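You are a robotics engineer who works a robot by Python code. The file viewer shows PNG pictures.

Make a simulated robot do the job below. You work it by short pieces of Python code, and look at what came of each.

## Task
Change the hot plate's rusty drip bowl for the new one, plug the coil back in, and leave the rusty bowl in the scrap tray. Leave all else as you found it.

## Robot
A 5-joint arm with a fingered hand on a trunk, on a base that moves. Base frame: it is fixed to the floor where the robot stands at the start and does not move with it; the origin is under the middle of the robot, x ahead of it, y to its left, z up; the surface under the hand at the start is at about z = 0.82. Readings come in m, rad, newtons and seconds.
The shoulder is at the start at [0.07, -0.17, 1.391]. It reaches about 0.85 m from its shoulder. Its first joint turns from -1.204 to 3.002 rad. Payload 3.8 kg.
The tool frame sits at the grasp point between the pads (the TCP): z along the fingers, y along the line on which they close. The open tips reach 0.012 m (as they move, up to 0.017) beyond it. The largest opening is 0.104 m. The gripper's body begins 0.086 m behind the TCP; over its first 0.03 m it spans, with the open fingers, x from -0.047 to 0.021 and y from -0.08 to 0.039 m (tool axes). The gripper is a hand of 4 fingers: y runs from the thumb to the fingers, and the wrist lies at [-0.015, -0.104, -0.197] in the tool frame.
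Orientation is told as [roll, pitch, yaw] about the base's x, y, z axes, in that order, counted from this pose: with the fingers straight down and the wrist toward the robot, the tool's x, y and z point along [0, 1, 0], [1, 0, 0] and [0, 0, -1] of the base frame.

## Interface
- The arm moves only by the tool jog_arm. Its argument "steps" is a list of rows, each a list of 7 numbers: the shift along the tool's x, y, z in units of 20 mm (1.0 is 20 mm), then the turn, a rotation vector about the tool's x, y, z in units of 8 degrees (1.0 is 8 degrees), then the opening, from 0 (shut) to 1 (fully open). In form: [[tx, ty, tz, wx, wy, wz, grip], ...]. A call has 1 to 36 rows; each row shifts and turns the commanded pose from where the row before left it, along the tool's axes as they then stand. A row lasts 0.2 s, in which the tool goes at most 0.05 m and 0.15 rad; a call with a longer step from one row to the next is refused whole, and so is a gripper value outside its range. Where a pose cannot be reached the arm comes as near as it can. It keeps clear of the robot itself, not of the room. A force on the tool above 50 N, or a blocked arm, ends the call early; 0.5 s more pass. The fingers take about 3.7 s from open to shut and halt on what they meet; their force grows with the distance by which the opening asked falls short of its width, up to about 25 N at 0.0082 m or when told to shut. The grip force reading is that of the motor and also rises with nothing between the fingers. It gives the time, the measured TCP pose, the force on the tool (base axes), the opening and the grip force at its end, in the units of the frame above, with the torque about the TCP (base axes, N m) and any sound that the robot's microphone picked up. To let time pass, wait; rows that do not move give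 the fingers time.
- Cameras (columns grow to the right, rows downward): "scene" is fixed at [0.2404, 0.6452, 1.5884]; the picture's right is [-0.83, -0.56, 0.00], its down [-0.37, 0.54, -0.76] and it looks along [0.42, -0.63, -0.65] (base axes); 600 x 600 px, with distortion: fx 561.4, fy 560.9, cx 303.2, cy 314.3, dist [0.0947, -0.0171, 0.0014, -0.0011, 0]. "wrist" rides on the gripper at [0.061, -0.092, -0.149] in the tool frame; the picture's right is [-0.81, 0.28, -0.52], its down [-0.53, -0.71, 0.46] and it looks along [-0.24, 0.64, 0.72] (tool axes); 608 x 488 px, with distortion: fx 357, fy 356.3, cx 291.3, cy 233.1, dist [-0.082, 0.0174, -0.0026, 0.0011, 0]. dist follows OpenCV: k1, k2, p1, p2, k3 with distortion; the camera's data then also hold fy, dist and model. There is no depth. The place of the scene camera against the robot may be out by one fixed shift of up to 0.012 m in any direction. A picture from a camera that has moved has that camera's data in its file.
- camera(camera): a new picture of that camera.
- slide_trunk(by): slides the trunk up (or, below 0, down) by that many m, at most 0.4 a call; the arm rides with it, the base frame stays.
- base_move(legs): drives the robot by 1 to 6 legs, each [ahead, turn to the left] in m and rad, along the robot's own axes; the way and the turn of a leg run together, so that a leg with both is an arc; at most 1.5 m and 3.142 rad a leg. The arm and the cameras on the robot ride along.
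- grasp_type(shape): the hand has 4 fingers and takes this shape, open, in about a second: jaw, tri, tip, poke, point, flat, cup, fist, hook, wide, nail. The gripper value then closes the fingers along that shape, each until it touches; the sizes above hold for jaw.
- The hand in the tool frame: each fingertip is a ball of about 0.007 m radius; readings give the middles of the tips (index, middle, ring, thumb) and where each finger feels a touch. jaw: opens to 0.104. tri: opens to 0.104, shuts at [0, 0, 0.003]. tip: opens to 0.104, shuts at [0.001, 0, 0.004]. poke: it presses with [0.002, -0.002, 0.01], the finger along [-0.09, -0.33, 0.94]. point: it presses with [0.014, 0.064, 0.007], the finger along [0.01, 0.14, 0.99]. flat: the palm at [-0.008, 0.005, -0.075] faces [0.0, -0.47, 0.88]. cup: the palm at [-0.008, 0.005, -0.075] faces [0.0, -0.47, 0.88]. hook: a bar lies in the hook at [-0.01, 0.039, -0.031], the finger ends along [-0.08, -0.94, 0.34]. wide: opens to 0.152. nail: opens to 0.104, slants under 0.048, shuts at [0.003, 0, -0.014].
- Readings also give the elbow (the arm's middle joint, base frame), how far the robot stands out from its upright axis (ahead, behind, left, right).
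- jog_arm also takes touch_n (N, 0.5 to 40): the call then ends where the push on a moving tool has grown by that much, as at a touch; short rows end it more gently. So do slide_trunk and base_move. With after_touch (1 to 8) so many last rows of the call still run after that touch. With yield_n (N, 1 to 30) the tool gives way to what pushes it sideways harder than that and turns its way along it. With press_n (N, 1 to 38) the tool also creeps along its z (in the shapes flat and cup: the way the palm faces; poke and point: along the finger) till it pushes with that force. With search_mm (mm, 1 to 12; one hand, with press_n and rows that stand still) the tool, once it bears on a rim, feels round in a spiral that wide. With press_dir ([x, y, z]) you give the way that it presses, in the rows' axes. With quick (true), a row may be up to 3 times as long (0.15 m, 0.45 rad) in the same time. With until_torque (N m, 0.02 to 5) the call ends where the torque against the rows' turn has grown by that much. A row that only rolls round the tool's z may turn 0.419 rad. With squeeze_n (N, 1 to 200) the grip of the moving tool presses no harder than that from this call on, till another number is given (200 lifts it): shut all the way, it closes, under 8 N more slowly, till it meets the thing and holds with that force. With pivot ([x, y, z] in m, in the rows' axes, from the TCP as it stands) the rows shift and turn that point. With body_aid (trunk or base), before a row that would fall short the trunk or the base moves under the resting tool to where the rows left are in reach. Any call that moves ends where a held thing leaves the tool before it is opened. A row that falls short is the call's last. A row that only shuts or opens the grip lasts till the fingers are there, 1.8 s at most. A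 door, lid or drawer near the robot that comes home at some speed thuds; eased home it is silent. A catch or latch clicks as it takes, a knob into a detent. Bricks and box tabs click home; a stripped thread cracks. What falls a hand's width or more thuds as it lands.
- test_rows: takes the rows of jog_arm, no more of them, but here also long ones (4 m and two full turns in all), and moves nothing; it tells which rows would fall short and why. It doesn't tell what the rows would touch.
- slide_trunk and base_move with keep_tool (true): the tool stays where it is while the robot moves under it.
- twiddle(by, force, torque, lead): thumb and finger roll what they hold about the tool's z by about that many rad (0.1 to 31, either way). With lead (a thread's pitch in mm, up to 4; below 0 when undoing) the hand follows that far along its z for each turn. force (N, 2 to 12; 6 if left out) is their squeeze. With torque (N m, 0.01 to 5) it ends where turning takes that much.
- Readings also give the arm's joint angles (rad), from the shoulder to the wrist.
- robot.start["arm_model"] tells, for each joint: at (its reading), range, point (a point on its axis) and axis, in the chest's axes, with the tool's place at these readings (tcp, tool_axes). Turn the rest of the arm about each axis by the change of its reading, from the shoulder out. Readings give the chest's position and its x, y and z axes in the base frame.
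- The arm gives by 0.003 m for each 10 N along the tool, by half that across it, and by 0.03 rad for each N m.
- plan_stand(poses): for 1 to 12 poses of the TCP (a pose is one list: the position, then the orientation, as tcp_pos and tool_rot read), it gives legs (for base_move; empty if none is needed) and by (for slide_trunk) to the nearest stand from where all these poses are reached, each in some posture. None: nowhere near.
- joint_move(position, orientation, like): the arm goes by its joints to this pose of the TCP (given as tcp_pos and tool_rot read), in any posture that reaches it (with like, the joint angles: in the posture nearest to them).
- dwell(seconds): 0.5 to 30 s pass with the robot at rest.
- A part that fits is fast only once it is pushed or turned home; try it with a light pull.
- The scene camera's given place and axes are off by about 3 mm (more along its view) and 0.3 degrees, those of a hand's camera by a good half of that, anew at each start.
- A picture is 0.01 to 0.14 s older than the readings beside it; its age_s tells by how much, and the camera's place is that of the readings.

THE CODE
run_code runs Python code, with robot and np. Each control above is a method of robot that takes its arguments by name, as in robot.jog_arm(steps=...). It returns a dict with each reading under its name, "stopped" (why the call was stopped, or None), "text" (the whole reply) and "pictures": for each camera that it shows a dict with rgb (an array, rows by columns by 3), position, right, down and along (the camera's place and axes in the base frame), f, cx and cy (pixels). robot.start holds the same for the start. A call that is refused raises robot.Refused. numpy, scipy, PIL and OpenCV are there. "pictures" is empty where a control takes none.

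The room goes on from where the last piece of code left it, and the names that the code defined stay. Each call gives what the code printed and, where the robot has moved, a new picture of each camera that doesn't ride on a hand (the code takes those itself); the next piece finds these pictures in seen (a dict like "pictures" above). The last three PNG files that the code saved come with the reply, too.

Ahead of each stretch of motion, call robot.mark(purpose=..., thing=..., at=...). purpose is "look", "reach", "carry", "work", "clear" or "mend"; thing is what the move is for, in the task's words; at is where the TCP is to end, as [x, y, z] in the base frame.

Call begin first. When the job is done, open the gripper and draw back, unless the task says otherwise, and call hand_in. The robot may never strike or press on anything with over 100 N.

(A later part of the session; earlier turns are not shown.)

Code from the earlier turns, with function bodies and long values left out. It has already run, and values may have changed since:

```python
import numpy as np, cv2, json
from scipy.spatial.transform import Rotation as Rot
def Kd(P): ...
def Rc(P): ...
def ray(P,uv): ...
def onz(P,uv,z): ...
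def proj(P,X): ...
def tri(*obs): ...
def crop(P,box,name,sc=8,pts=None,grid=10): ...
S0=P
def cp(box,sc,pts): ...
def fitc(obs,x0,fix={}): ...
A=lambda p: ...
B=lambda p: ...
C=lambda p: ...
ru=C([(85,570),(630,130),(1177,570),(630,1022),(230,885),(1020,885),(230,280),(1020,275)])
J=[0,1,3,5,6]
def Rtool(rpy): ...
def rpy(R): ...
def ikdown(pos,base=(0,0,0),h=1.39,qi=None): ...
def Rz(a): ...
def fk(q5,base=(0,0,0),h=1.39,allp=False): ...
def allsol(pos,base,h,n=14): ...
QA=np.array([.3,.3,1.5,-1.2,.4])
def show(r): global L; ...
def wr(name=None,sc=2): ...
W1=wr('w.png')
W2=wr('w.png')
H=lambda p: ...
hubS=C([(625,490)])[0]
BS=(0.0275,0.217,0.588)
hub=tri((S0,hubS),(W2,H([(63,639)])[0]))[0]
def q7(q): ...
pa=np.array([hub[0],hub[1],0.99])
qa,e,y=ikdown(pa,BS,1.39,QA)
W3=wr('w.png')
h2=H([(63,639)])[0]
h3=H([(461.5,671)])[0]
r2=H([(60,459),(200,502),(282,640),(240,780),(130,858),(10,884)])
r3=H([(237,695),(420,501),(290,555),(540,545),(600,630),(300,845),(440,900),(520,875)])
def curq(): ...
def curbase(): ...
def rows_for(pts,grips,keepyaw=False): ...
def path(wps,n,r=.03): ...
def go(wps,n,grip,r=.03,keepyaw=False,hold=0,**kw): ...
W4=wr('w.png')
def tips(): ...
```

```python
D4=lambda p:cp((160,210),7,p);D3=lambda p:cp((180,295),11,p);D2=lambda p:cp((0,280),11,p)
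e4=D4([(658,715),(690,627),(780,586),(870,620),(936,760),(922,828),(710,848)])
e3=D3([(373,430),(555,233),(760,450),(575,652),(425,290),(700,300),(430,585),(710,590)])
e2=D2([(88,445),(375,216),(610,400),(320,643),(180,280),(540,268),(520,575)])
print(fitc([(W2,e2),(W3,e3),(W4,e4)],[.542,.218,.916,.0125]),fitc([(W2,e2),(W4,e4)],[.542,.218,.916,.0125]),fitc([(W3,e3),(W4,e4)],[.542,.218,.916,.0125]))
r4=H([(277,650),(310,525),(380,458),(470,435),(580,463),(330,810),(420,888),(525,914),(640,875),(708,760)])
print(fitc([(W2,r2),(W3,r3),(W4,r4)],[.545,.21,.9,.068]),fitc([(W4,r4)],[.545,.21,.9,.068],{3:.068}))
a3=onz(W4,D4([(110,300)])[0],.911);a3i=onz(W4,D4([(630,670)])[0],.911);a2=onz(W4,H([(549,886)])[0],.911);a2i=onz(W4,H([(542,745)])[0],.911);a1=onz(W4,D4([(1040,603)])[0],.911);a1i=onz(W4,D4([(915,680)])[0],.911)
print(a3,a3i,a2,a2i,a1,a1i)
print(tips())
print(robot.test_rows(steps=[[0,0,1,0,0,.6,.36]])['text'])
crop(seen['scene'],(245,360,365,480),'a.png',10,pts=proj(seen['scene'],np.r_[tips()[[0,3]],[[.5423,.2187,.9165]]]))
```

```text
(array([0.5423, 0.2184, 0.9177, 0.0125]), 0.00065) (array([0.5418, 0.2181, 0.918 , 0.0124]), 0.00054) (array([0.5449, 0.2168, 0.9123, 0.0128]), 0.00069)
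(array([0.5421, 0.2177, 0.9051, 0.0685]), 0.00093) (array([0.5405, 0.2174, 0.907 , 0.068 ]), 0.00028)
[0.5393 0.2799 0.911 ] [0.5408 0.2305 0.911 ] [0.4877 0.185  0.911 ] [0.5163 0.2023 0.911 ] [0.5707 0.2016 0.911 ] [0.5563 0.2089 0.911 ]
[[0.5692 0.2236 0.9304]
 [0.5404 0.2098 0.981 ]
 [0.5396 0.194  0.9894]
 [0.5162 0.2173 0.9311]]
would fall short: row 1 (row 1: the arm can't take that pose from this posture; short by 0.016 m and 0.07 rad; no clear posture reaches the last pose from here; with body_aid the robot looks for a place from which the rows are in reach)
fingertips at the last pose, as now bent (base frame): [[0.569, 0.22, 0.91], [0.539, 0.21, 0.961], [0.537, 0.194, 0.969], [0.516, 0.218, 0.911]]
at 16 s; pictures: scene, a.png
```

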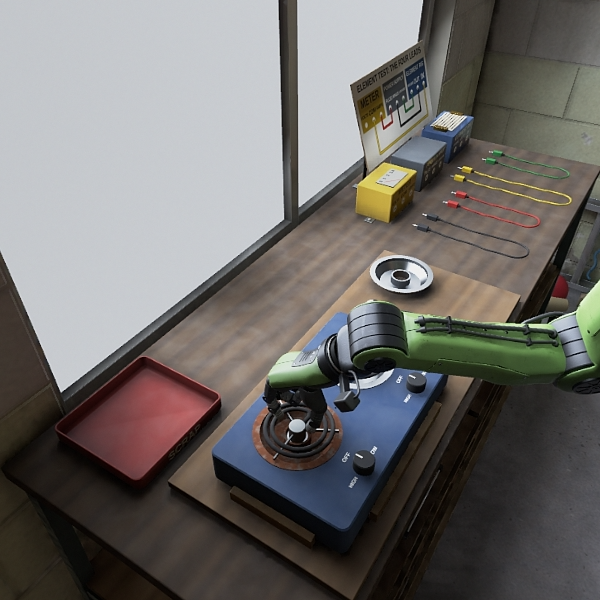

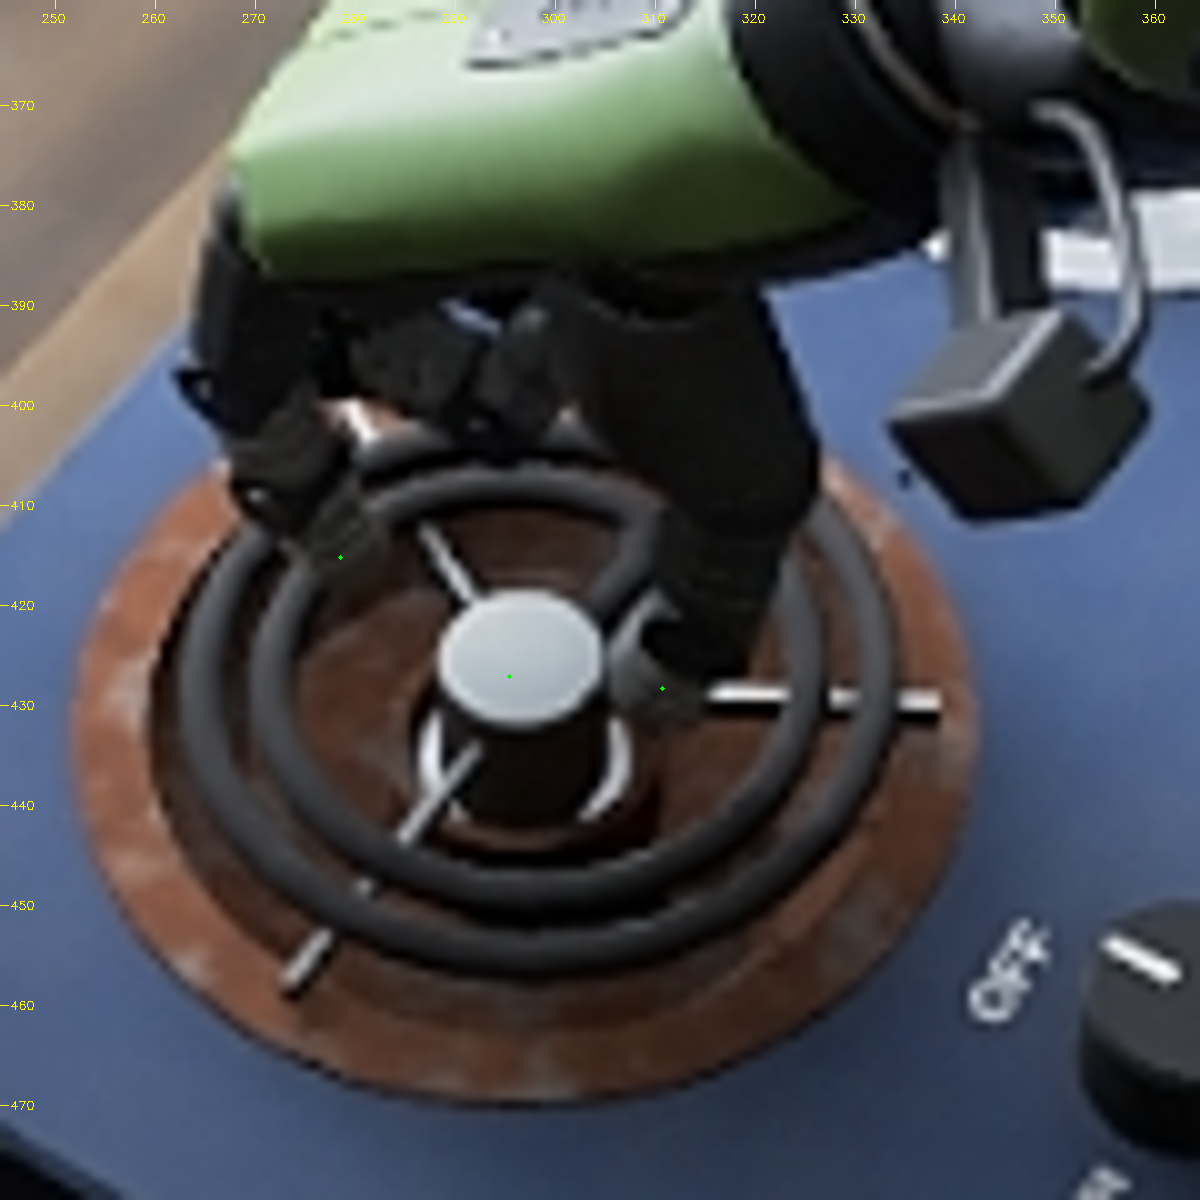

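```python
p=np.array(L['tcp_pos'])
go([p+[-.0012,-.0015,-.006],p+[-.0012,-.0015,-.0205]],7,.034/.104,r=.004,keepyaw=True,touch_n=3)
W5=wr('w.png')
crop(W5,(180,210,360,370),'a.png',7,pts=proj(W5,tips()[[0,3]]))
S=robot.camera(camera='scene')['pictures']['scene']
crop(S,(245,360,365,480),'b.png',10)
```

```text
clock: 17.5
tcp_pos: [0.5411, 0.2149, 0.919]
tool_rot: [0.005, 0.0, 0.134]
wrist_force: [-2.6, 0.5, 0.0]
torque: [0.03, -0.03, 0.01]
grip_width: 0.0316
gripper_force: 0.1
shape: tip
fingertips: [[-0.0003, 0.0231, 0.0041], [-0.0097, -0.004, -0.0466], [-0.0252, -0.0069, -0.0551], [0.0001, -0.0253, 0.0028]]
touch: [[-0.0006, 0.0315, 0.0016], -, -, -]
joint angles: [-0.164, 0.356, 0.0, 2.016, 0.0, -1.29, 0.616]
elbow: [0.2271, 0.0018, 1.0716]
joints allow a turn about the tool's z of: [0.0, 0.0]
trunk travel left (down, up): [-0.843, 0.097]
robot x, y, heading: [0.0278, 0.2182, 0.589]
stands out: [0.475, 0.272, 0.309, 0.351]
chest position: [0.0271, 0.2164, 1.3909]
chest axes: [[0.8317, 0.5553, 0.0005], [-0.5553, 0.8317, -0.0003], [-0.0006, 0.0, 1.0]]
stopped in row 7: the force on the tool changed by as much as was asked; the commanded pose now lies on the row's line, as far along as the tool got
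at 17 s; pictures: scene, w.png, a.png, b.png
```

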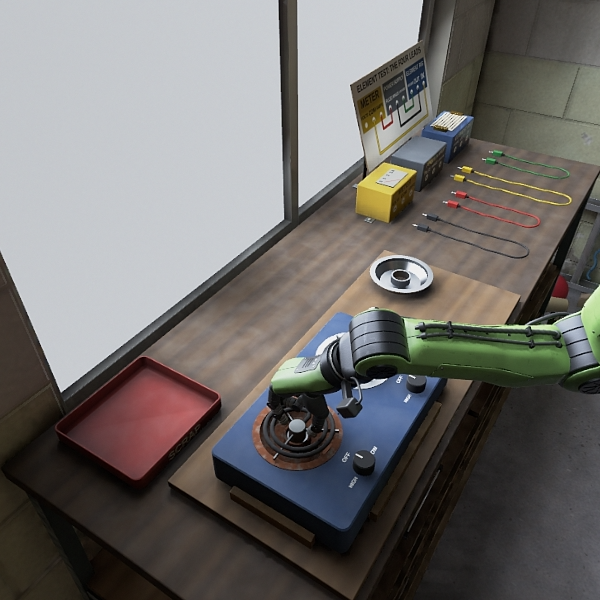

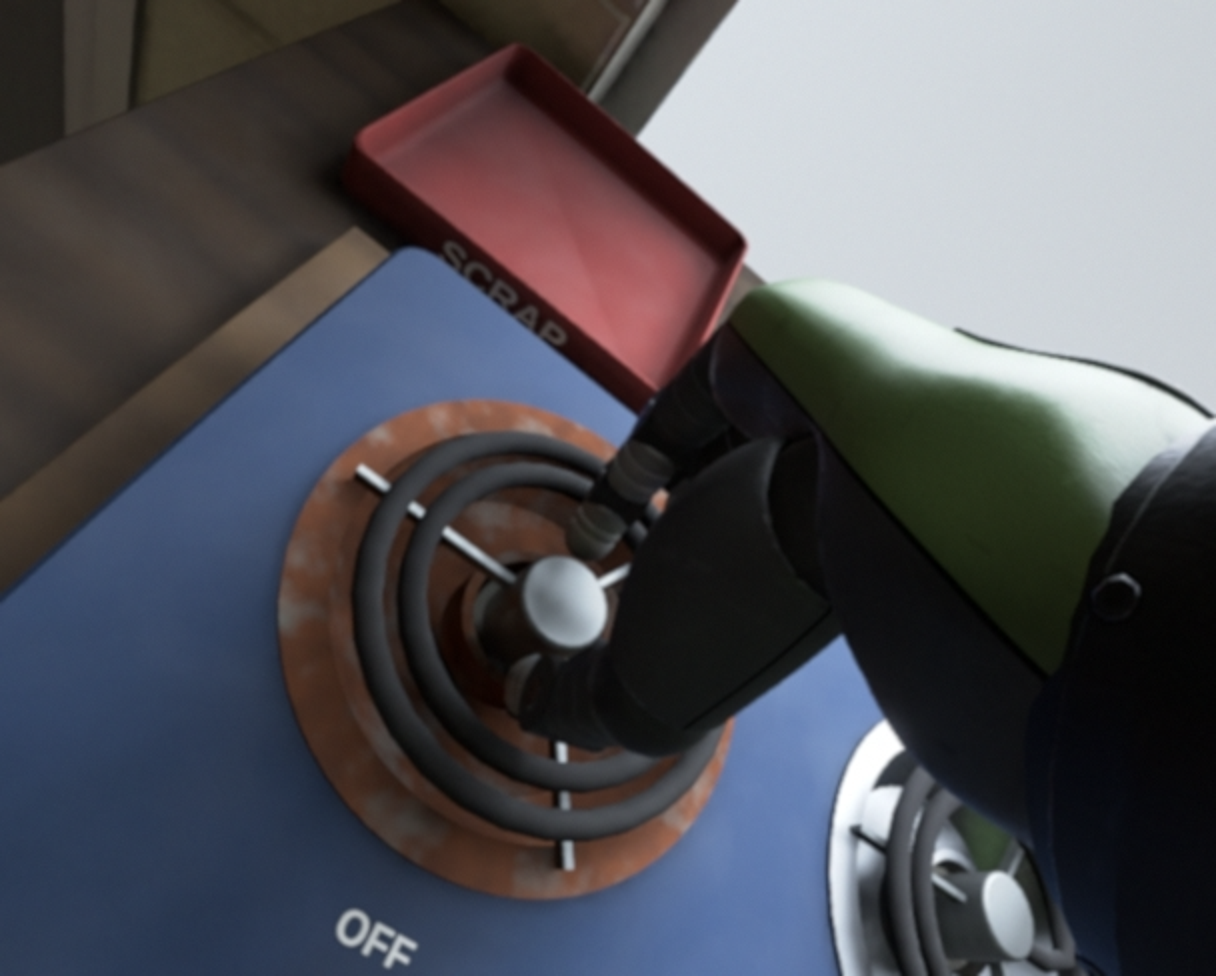

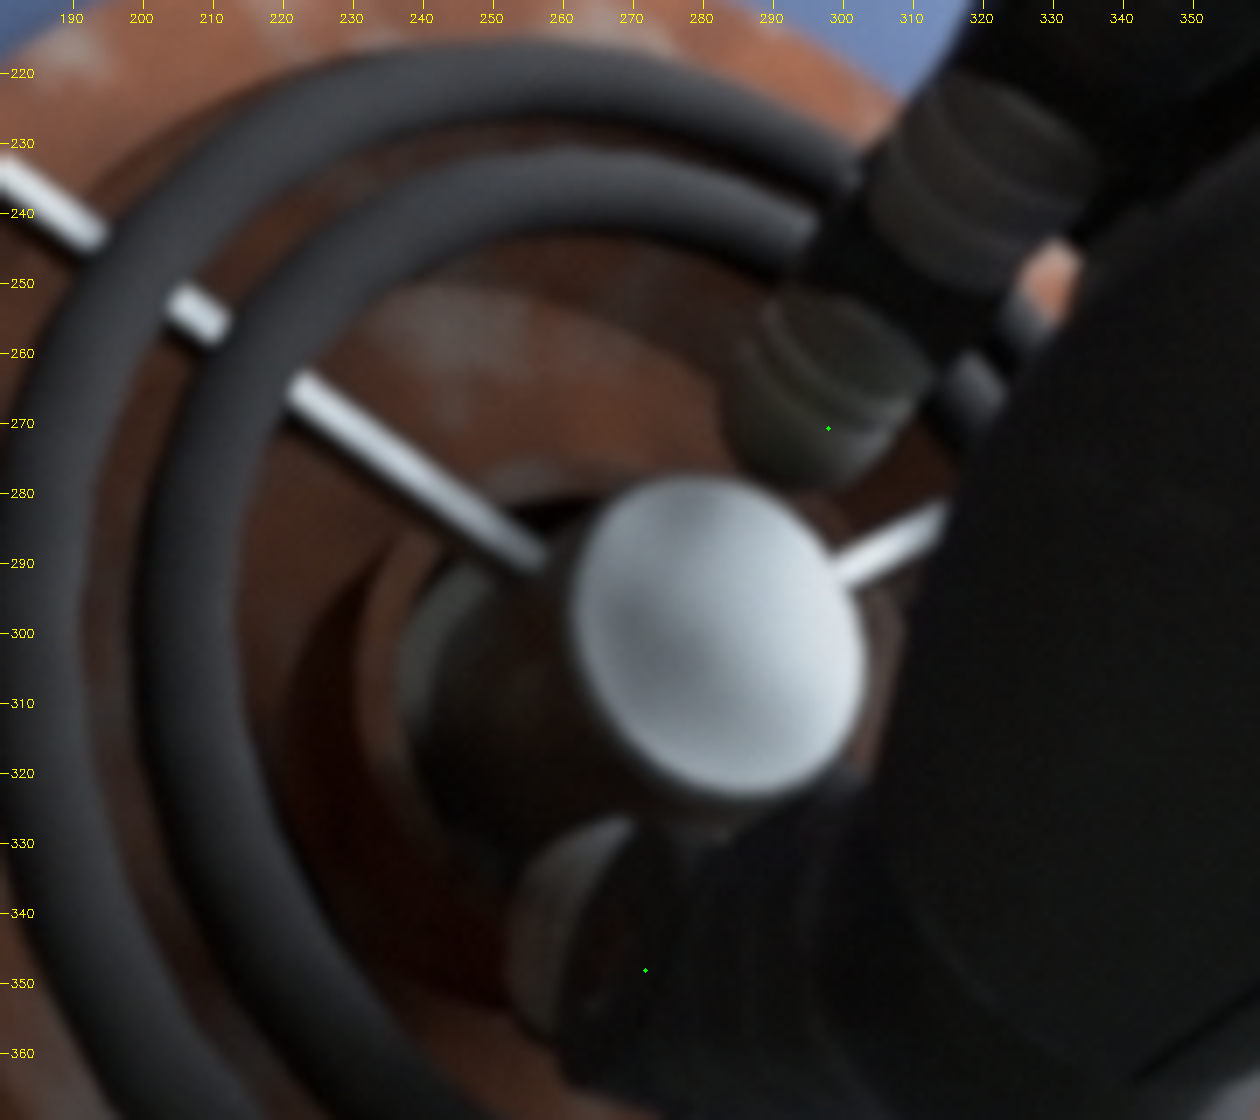

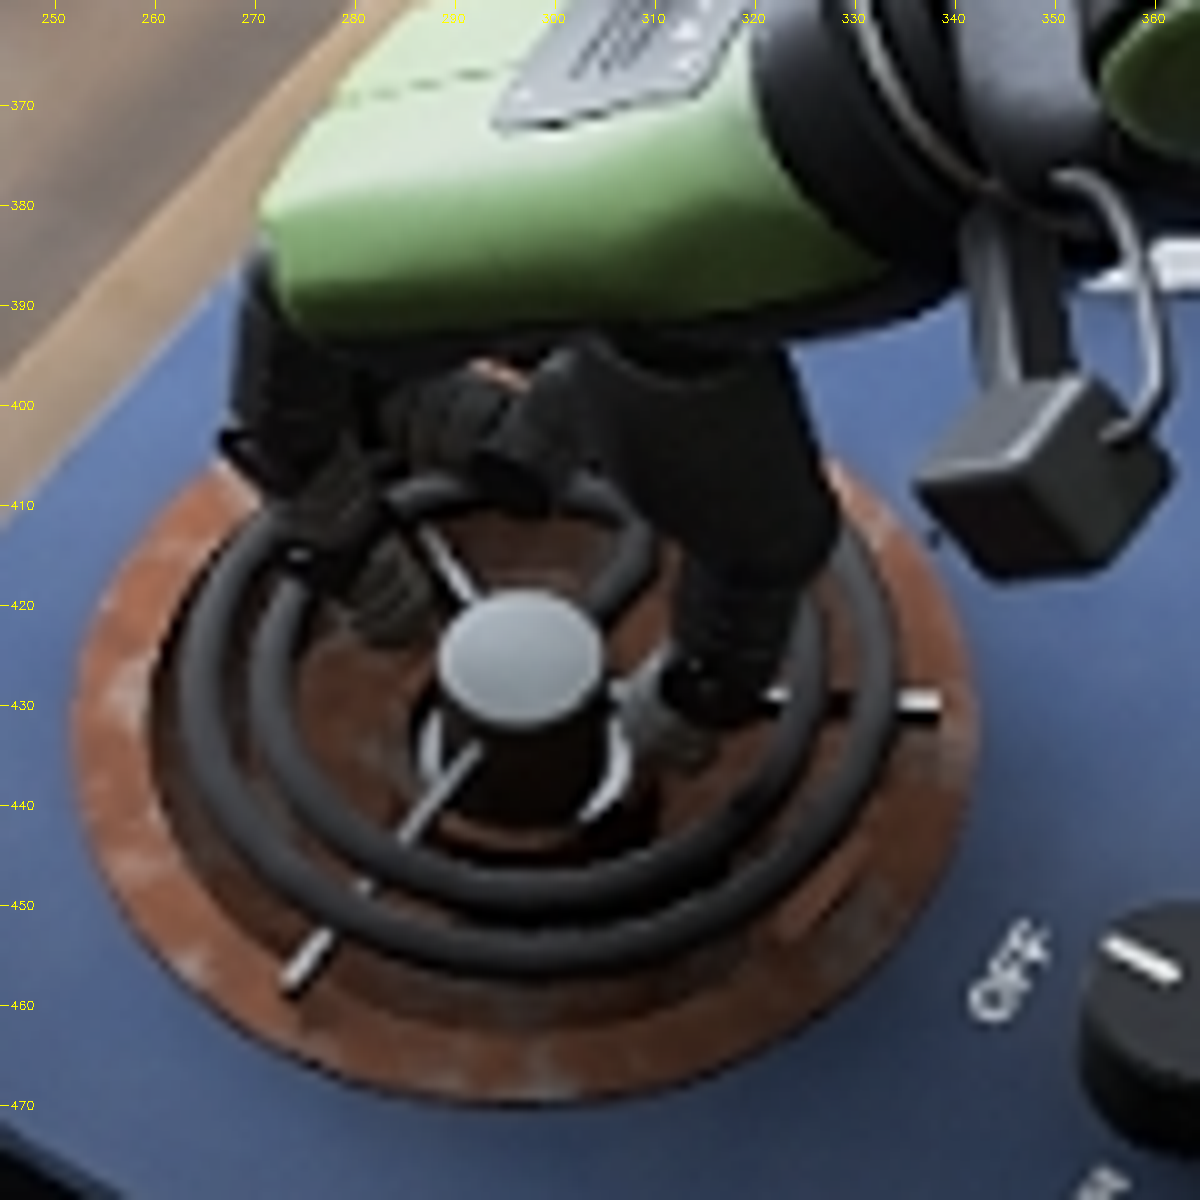

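```python
D5=lambda p:cp((180,210),7,p)
e5=D5([(572,610),(603,518),(693,475),(790,513),(864,665),(830,760),(745,796),(630,740)])
r5=H([(279,610),(315,490),(390,420),(475,399),(600,438),(330,775),(430,868),(550,899),(660,860),(733,735)])
print(fitc([(W5,r5)],[.545,.21,.9,.068],{3:.068}),fitc([(W5,e5)],[.542,.218,.916,.0125],{3:.0125}),fitc([(W5,e5)],[.542,.218,.916,.0125],{2:.9185}))
print(tips())
r=robot.test_rows(steps=[[0,0,0,0,0,0,.3]]);print({k:v for k,v in r.items() if k!='pictures'})
b,h=curbase();p,R=fk(curq(),b,h);print(p,rpy(R),b)
```

```text
(array([0.5407, 0.2179, 0.9053, 0.068 ]), 0.00037) (array([0.5426, 0.2176, 0.9149, 0.0125]), 6e-05) (array([0.5402, 0.2187, 0.9185, 0.0122]), 6e-05)
[[0.564  0.2177 0.9149]
 [0.5385 0.2045 0.9656]
 [0.5377 0.1887 0.974 ]
 [0.516  0.2116 0.9162]]
{'stopped': None, 'text': 'every row is in reach\nfingertips at the last pose, as now bent (base frame): [[0.565, 0.221, 0.914], [0.539, 0.208, 0.965], [0.538, 0.192, 0.973], [0.517, 0.214, 0.915]]', 'every row is in reach': '', 'fingertips at the last pose, as now bent (base frame)': [[0.565, 0.221, 0.914], [0.539, 0.208, 0.965], [0.538, 0.192, 0.973], [0.517, 0.214, 0.915]]}
[0.5412 0.2158 0.9191] [0.0033 0.0021 0.1347] (0.0271, 0.2164, np.float64(0.5886959500820524))
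at 17 s; pictures: scene
```

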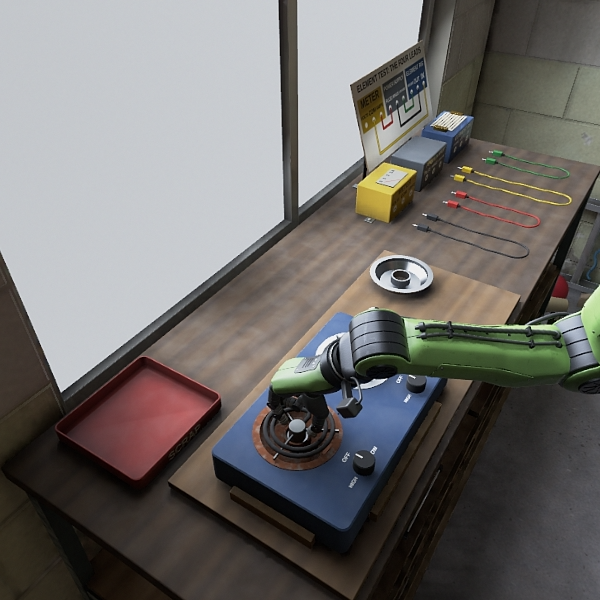

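```python
KEY='fingertips at the last pose, as now bent (base frame)'
def cmdpose():
    g=float(np.clip(L['grip_width']/.104,0,1))
    f=lambda d:np.array(robot.test_rows(steps=[[*d,0,0,0,g]])[KEY]).mean(0)
    o=f([0,0,0]);M=np.array([f([25,0,0])-o,f([0,25,0])-o,o-f([0,0,-25])]).T/.5
    u,_,vt=np.linalg.svd(M);R=u@vt
    return o-R@np.array(L['fingertips']).mean(0),R
pc,Rcm=cmdpose();print(pc,rpy(Rcm))
assert np.linalg.norm(pc-L['tcp_pos'])<.006 and abs(rpy(Rcm)[2]-.133)<.03
def rows_for(pts,grips,p,R):
    q=curq();b,h=curbase();rows=[];worst=0
    for X,g in zip(pts,grips):
        q,e,y=ikdown(np.array(X),b,h,q);worst=max(worst,e);Rn=Rtool([0,0,y])
        d=R.T@(np.array(X)-p)/.02;w=Rot.from_matrix(R.T@Rn).as_rotvec()/np.radians(8)
        rows.append([float(v) for v in (*d,*w,g)]);p=np.array(X);R=Rn
    assert worst<.003,worst
    return rows
def path(p0,wps,n,r=.03):
    W=[np.array(p0)]+[np.array(w,float) for w in wps];D=[W[0]]
    for i in range(1,len(W)-1):
        a=W[i-1]-W[i];b=W[i+1]-W[i];la,lb=np.linalg.norm(a),np.linalg.norm(b)
        A_=W[i]+a/la*min(r,la*.5);B_=W[i]+b/lb*min(r,lb*.5)
        D+=[(1-t)**2*A_+2*t*(1-t)*W[i]+t*t*B_ for t in np.linspace(0,1,12)]
    D=np.array(D+[W[-1]]);s=np.r_[0,np.cumsum(np.linalg.norm(np.diff(D,axis=0),axis=1))]
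    u=np.arange(1,n+1)/n;u=(.75*(3*u*u-2*u**3)+.25*u)*s[-1]
    return np.array([np.interp(u,s,D[:,k]) for k in range(3)]).T
def go(wps,n,grip,r=.03,tail=[],test=False,**kw):
    p,R=cmdpose();pts=path(p,wps,n,r);g=[grip]*n if np.isscalar(grip) else grip
    rows=rows_for(pts,g,p,R)+[[0,0,0,0,0,0,float(x)] for x in tail]
    t=robot.test_rows(steps=rows)['text']
    if test or 'every row' not in t: print('TEST',t);return None
    return show(robot.jog_arm(steps=rows,**kw))
r=go([[.540,.219,.917],[.540,.219,.9142]],5,.031/.104,r=.002,touch_n=6)
if r and not r['stopped']:
    show(robot.jog_arm(steps=[[0,0,0,0,0,0,0]]*2))
W6=wr()
crop(W6,(180,210,360,370),'a.png',7,pts=proj(W6,tips()[[0,3]]))
S=robot.camera(camera='scene')['pictures']['scene']
crop(S,(245,360,365,480),'b.png',10)
```

```text
[0.5418 0.2179 0.9181] [ 0.0015 -0.0001  0.1324]
clock: 19.0
tcp_pos: [0.5402, 0.2191, 0.9159]
tool_rot: [0.001, -0.003, 0.159]
wrist_force: [0.1, -0.4, 0.4]
torque: [0.04, -0.04, 0.0]
grip_width: 0.0309
gripper_force: 0.0
shape: tip
fingertips: [[-0.0003, 0.0231, 0.0041], [-0.0076, -0.0054, -0.0472], [-0.0252, -0.0069, -0.0551], [0.0002, -0.0247, 0.003]]
touch: [[-0.0007, 0.0329, -0.0008], -, -, -]
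joint angles: [-0.168, 0.347, 0.0, 2.012, 0.0, -1.271, 0.59]
elbow: [0.2239, 0.0074, 1.0689]
joints allow a turn about the tool's z of: [0.0, 0.0]
trunk travel left (down, up): [-0.843, 0.097]
robot x, y, heading: [0.0278, 0.2182, 0.589]
stands out: [0.475, 0.272, 0.309, 0.348]
chest position: [0.0271, 0.2169, 1.3904]
chest axes: [[0.8317, 0.5553, 0.0002], [-0.5553, 0.8317, 0.0001], [-0.0001, -0.0002, 1.0]]
clock: 20.5
tcp_pos: [0.5408, 0.2179, 0.9157]
tool_rot: [0.001, -0.003, 0.159]
wrist_force: [-1.1, 0.5, -0.6]
mean force: [-0.27, 0.29, 0.02]
torque: [0.01, 0.04, 0.03]
grip_width: 0.0187
gripper_force: 24.9
shape: tip
fingertips: [[0.0002, 0.0159, 0.0048], [-0.0081, -0.0039, -0.0532], [-0.0253, -0.0079, -0.0614], [0.0013, -0.0171, 0.0033]]
touch: [[-0.0001, 0.0124, 0.0041], -, -, [0.0003, -0.0132, 0.0034]]
joint angles: [-0.168, 0.346, 0.0, 2.011, 0.0, -1.271, 0.59]
elbow: [0.2238, 0.0049, 1.0702]
joints allow a turn about the tool's z of: [0.0, 0.0]
trunk travel left (down, up): [-0.843, 0.097]
robot x, y, heading: [0.0278, 0.2182, 0.589]
stands out: [0.472, 0.272, 0.309, 0.348]
chest position: [0.0274, 0.217, 1.3905]
chest axes: [[0.8316, 0.5553, -0.0001], [-0.5553, 0.8316, 0.0001], [0.0001, -0.0001, 1.0]]
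at 20 s; pictures: scene, a.png, b.png
```

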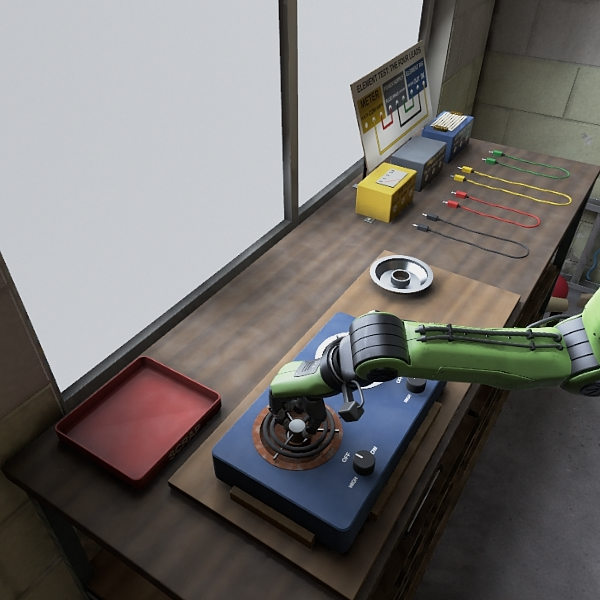

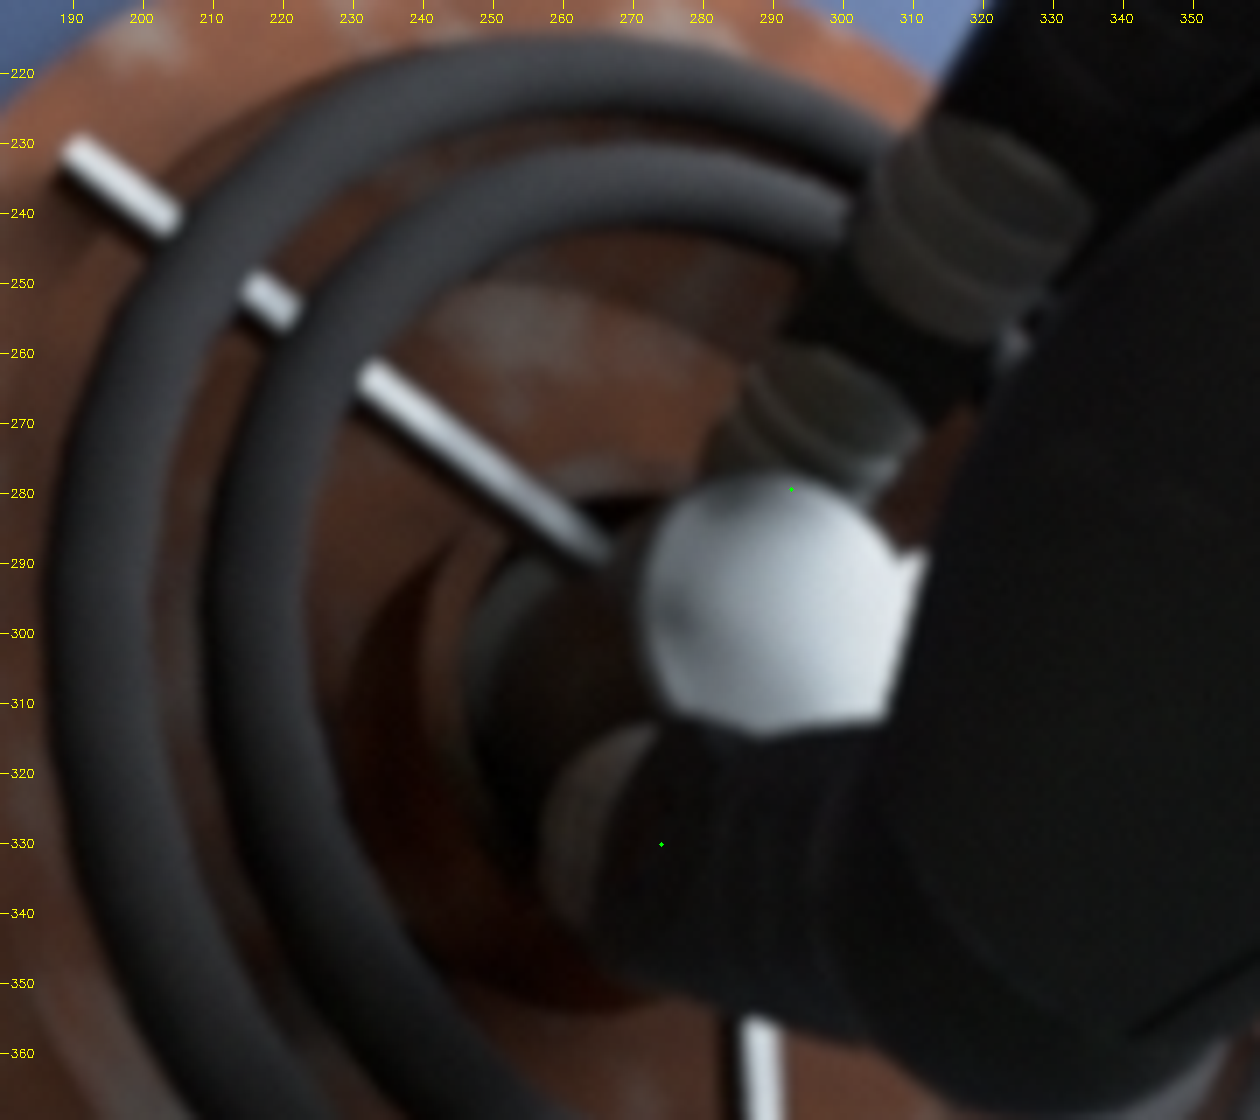

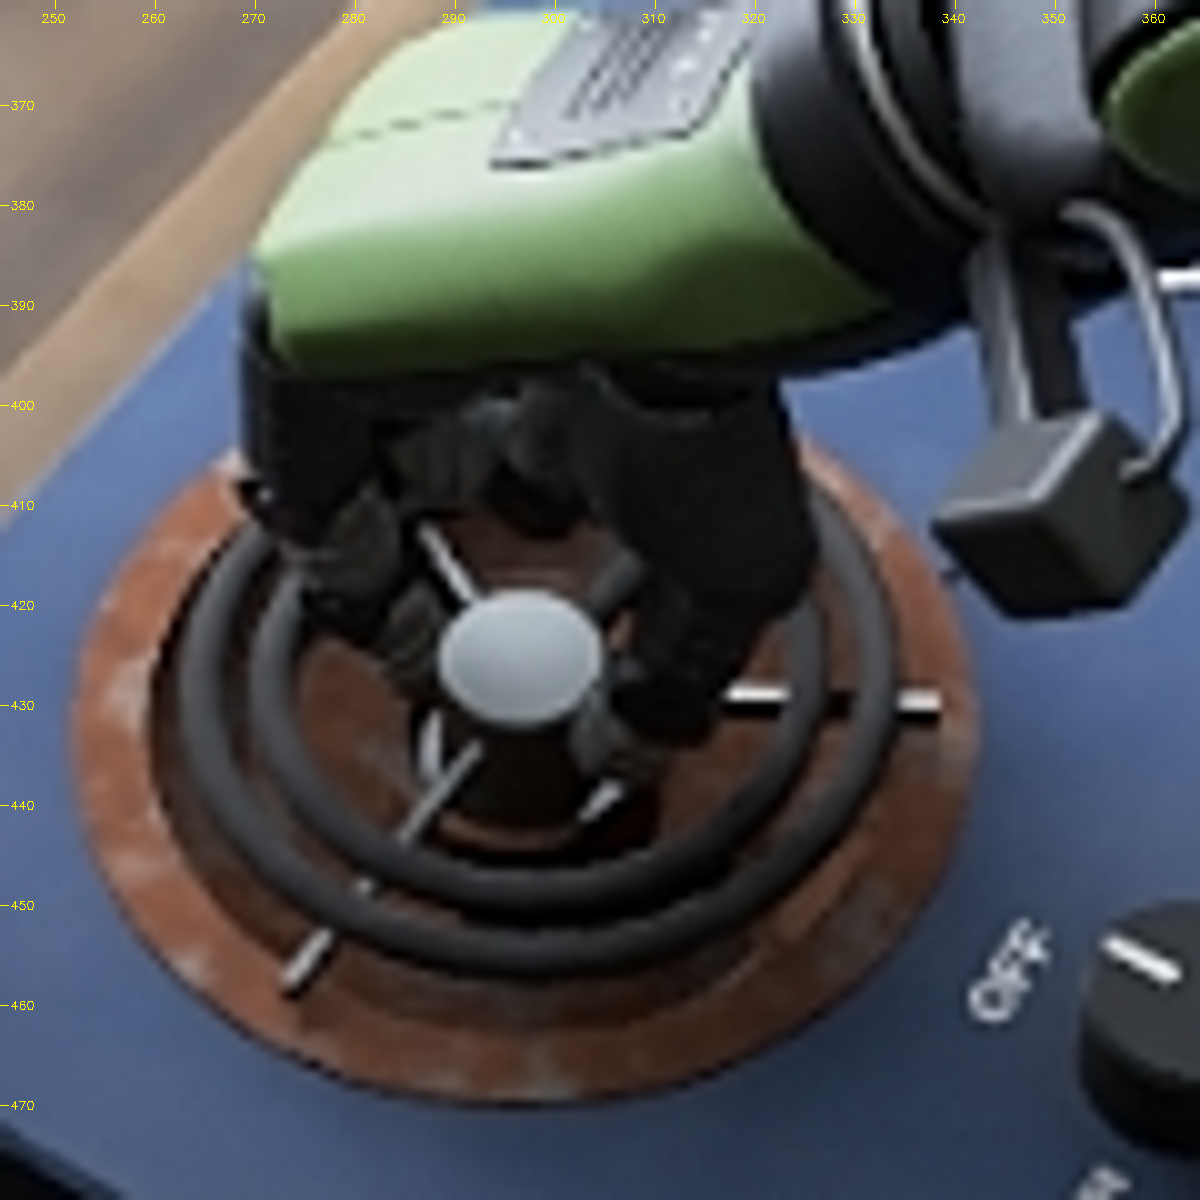

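```python
G0=dict(L);CG0=cmdpose();print(CG0[0],rpy(CG0[1]))
robot.mark(purpose='work',thing='coil',at=[.5405,.2185,.985])
show(robot.slide_trunk(by=.07,touch_n=35))
W7=wr('w.png')
crop(W7,(180,210,360,370),'a.png',7,pts=proj(W7,tips()[[0,3]]))
S=robot.camera(camera='scene')['pictures']['scene']
crop(S,(235,350,365,480),'b.png',10)
```

```text
[0.5402 0.2186 0.9146] [0.     0.     0.1604]
clock: 25.3
tcp_pos: [0.5406, 0.2178, 0.9839]
tool_rot: [0.001, -0.003, 0.157]
wrist_force: [0.0, -0.7, -1.1]
torque: [0.04, 0.05, -0.02]
grip_width: 0.0186
gripper_force: 25.2
shape: tip
fingertips: [[0.0002, 0.0159, 0.0048], [-0.0079, -0.0022, -0.0577], [-0.0251, -0.005, -0.064], [0.0013, -0.0171, 0.0033]]
touch: [[-0.0001, 0.0132, 0.0035], -, -, [0.0006, -0.0132, 0.0022]]
joint angles: [-0.166, 0.347, 0.0, 2.014, 0.0, -1.276, 0.59]
elbow: [0.2241, 0.0046, 1.1385]
trunk travel left (down, up): [-0.913, 0.027]
robot x, y, heading: [0.0278, 0.2182, 0.589]
stands out: [0.472, 0.272, 0.309, 0.349]
chest position: [0.0265, 0.2165, 1.4581]
chest axes: [[0.8317, 0.5552, -0.0001], [-0.5552, 0.8317, 0.0003], [0.0003, -0.0002, 1.0]]
heard: pop
at 25 s; pictures: scene, w.png, a.png, b.png
```

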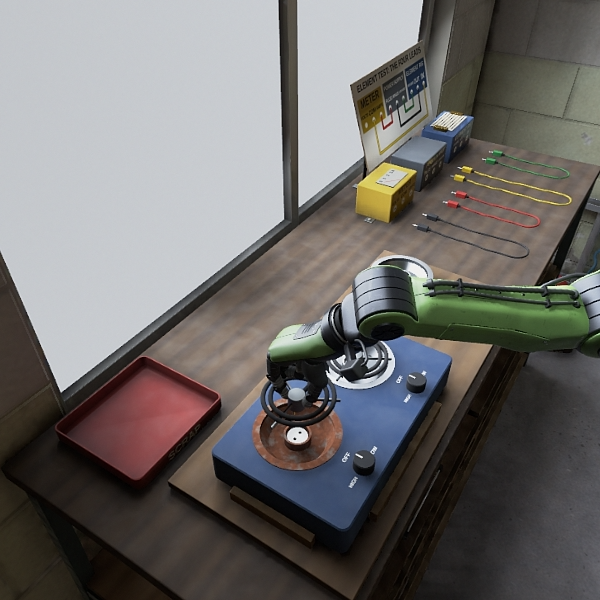

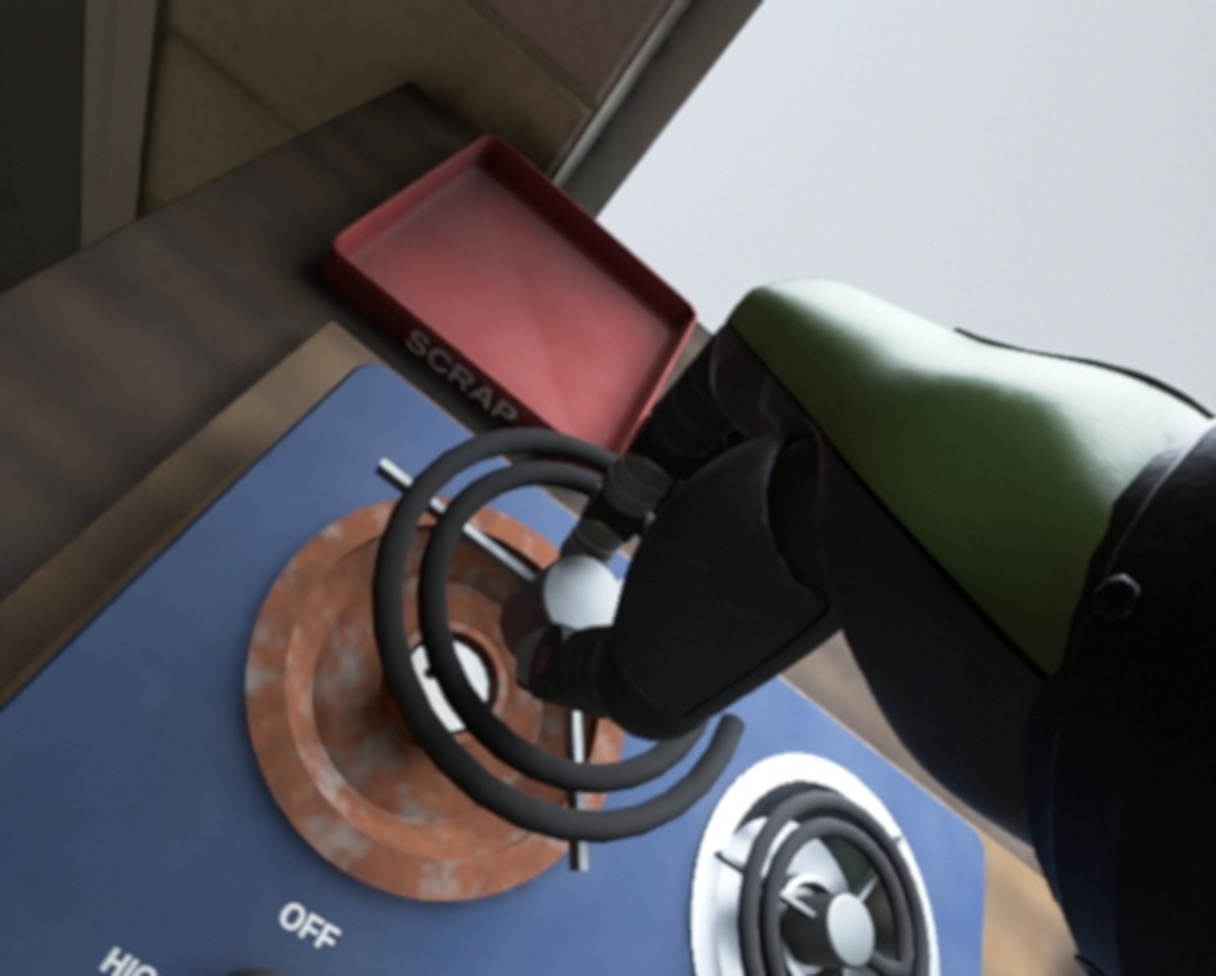

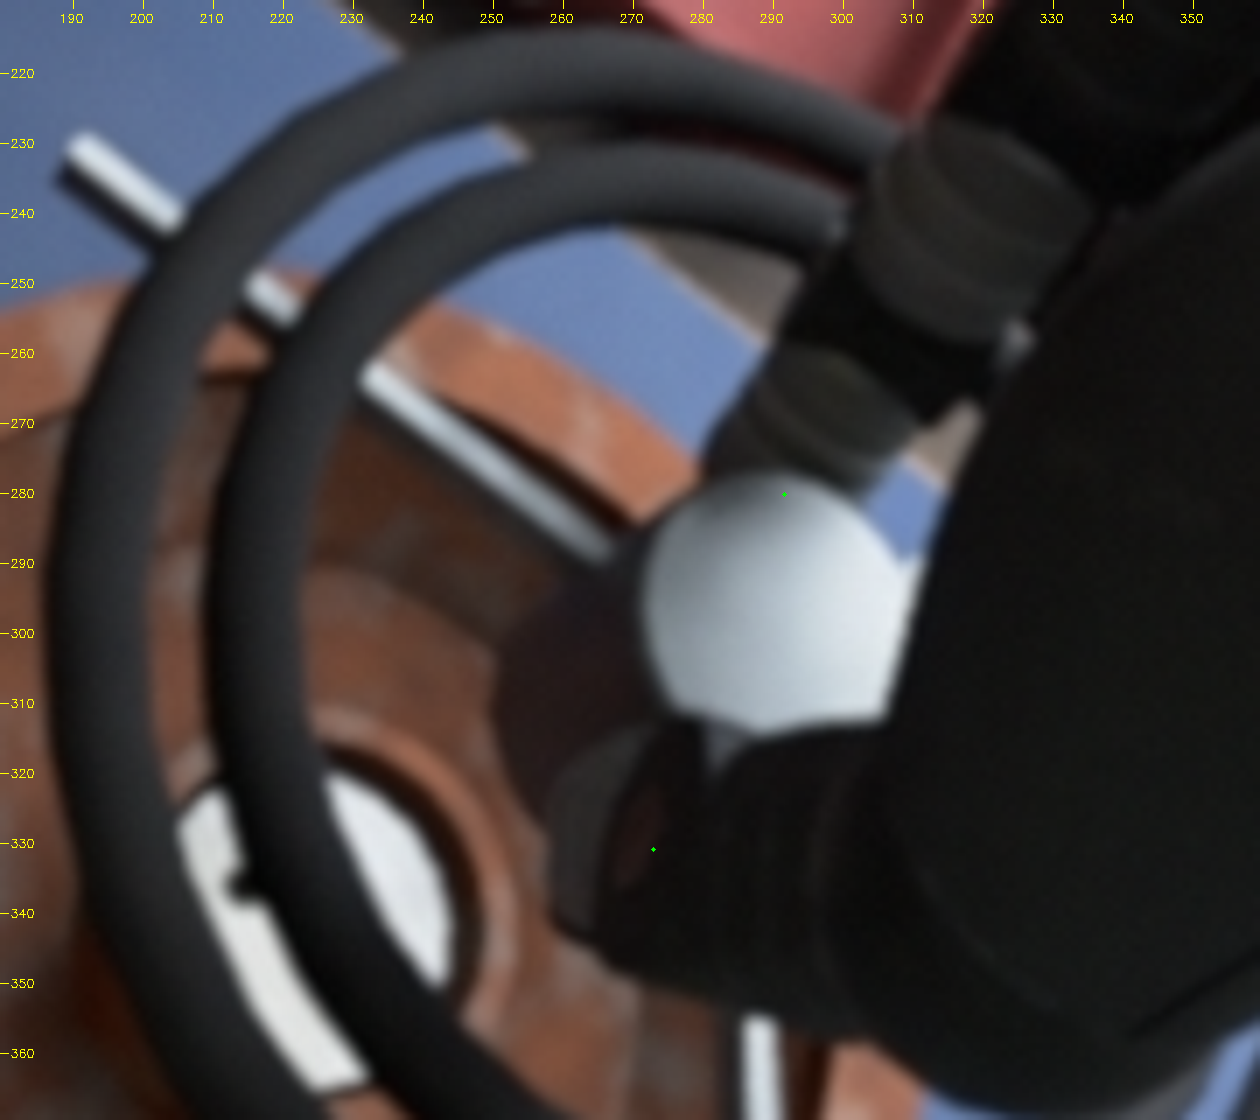

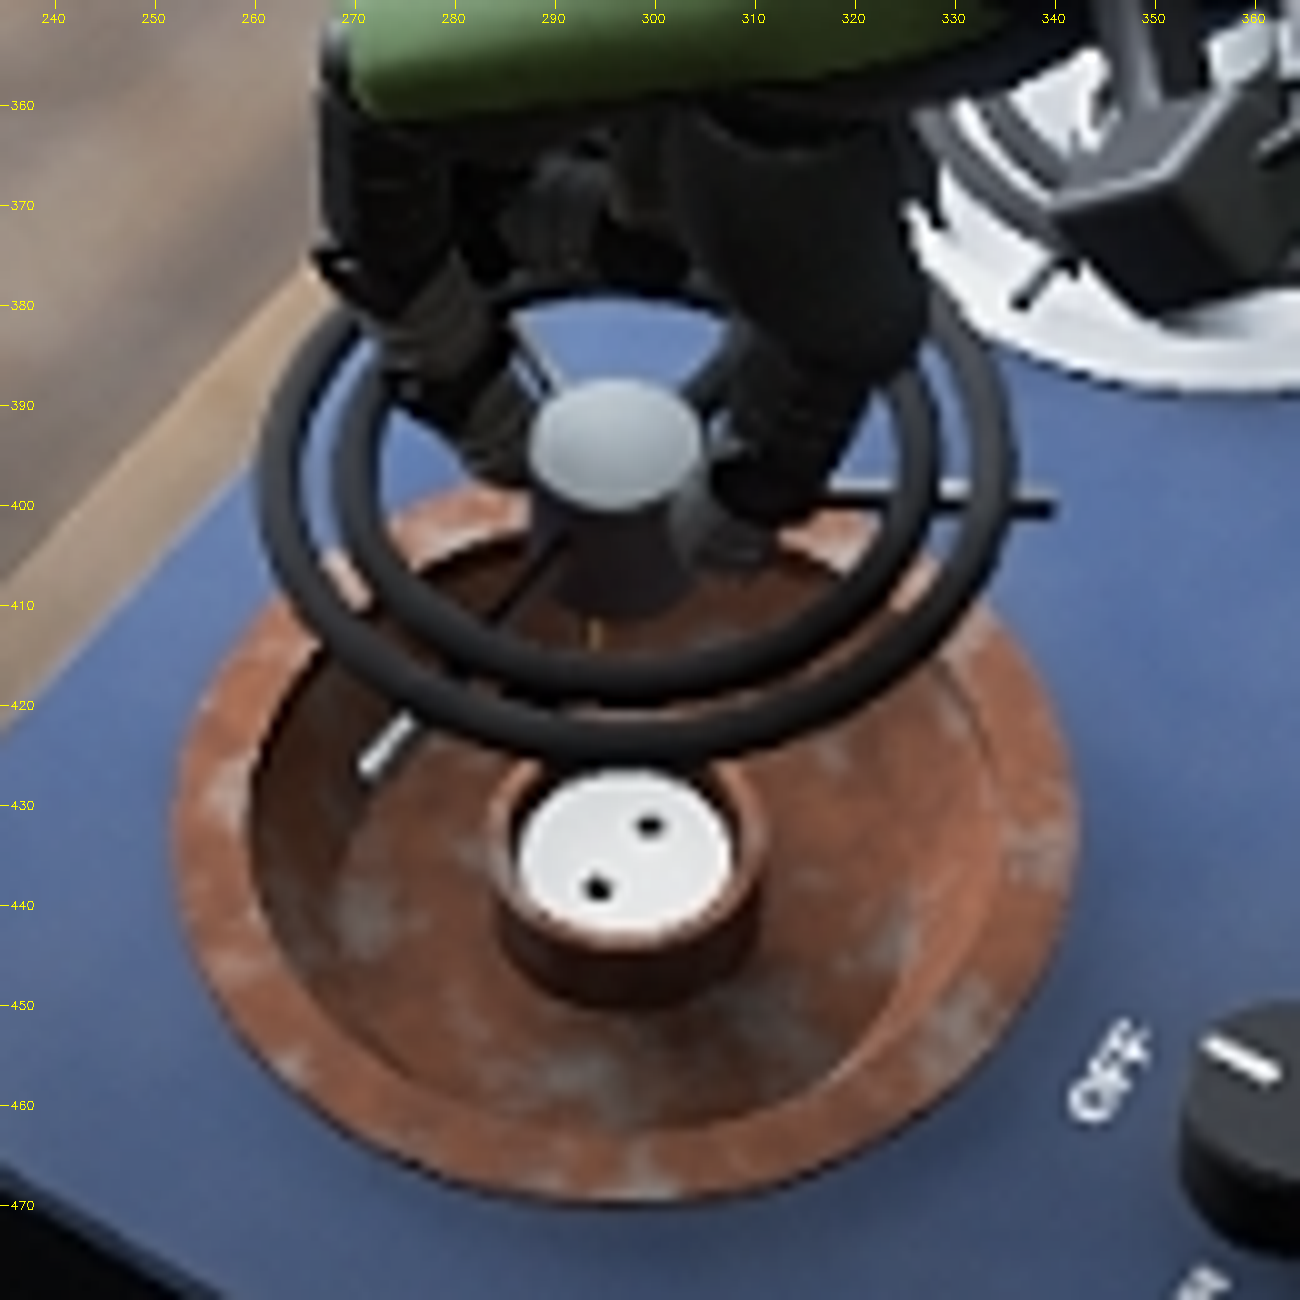

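```python
from scipy.ndimage import map_coordinates,gaussian_filter
def avgpic(cam,n=6):
    Ps=[robot.camera(camera=cam)['pictures'][cam] for i in range(n)]
    P=dict(Ps[0]);P['rgb']=np.mean([p['rgb'] for p in Ps],0).round().astype(np.uint8);return P
S7=avgpic('scene');W7=avgpic('wrist');G7=dict(L)
def gam(P,g=.55):
    Q=dict(P);Q['rgb']=(255*(P['rgb']/255.)**g).astype(np.uint8);return Q
# coil model, origin at hub top, z up, arm3 along +y
def coil_edges(sh,cam):
    r0,r1,zt,rt,rh=sh
    th=np.linspace(.25,4*np.pi-.1,150);r=r0+(r1-r0)*th/(4*np.pi);a=th-np.pi/2
    c=np.c_[r*np.cos(a),r*np.sin(a),np.full_like(r,zt)];t=np.gradient(c,axis=0)
    n=np.cross(t,c-cam);n/=np.linalg.norm(n,axis=1)[:,None]
    a=np.linspace(0,2*np.pi,40,endpoint=False);u=np.c_[np.cos(a),np.sin(a),0*a]
    return np.r_[c+rt*n,c-rt*n,u*rh],np.r_[n,-n,u]
SH=np.array([.0352,.056,-.0028,.0033,.0126])
def arms(za=-.006,ra=.062): return np.array([[r*np.cos(a),r*np.sin(a),za] for a in np.radians([90,210,330]) for r in (.014,.022,.03,ra)])
def overlay(P,pos,R,sh=None):
    X,N=coil_edges(SH if sh is None else sh,R.T@(P['position']-pos));return proj(P,np.r_[X,arms()]@R.T+pos)
D7=lambda p:cp((180,210),7,p)
print(fitc([(W7,D7([(643,600),(672,517),(765,472),(860,505),(900,555),(670,700)]))],[.54,.218,.985,.0125],{3:.0125}))
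pos=np.array([.5413,.2181,.9852]);R=Rz(np.radians(1.3))
crop(gam(W7),(175,205,385,445),'a.png',5,pts=overlay(W7,pos,R))
hs=onz(S7,cp((235,350),10,[(617,443)])[0],.987);print(hs)
pp=[hs+[0,s*.007,-d] for s in (1,) for d in (.02,.025,.03,.035,.04,.045,.05)]
print(proj(S7,pp))
crop(gam(S7),(270,380,325,450),'b.png',18)
print([onz(S7,uv,.899) for uv in cp((235,350),10,[(650,825),(598,888),(624,853)])])
```

```text
(array([0.5402, 0.2173, 0.9885, 0.0125]), 0.00015)
[0.5427 0.2153 0.987 ]
[[293.5069 406.3203]
 [293.5442 408.6122]
 [293.5812 410.8864]
 [293.6179 413.1432]
 [293.6542 415.3827]
 [293.6902 417.6053]
 [293.7259 419.811 ]]
[array([0.54  , 0.2116, 0.899 ]), array([0.5399, 0.2254, 0.899 ]), array([0.5403, 0.218 , 0.899 ])]
at 25 s; pictures: a.png, b.png
```

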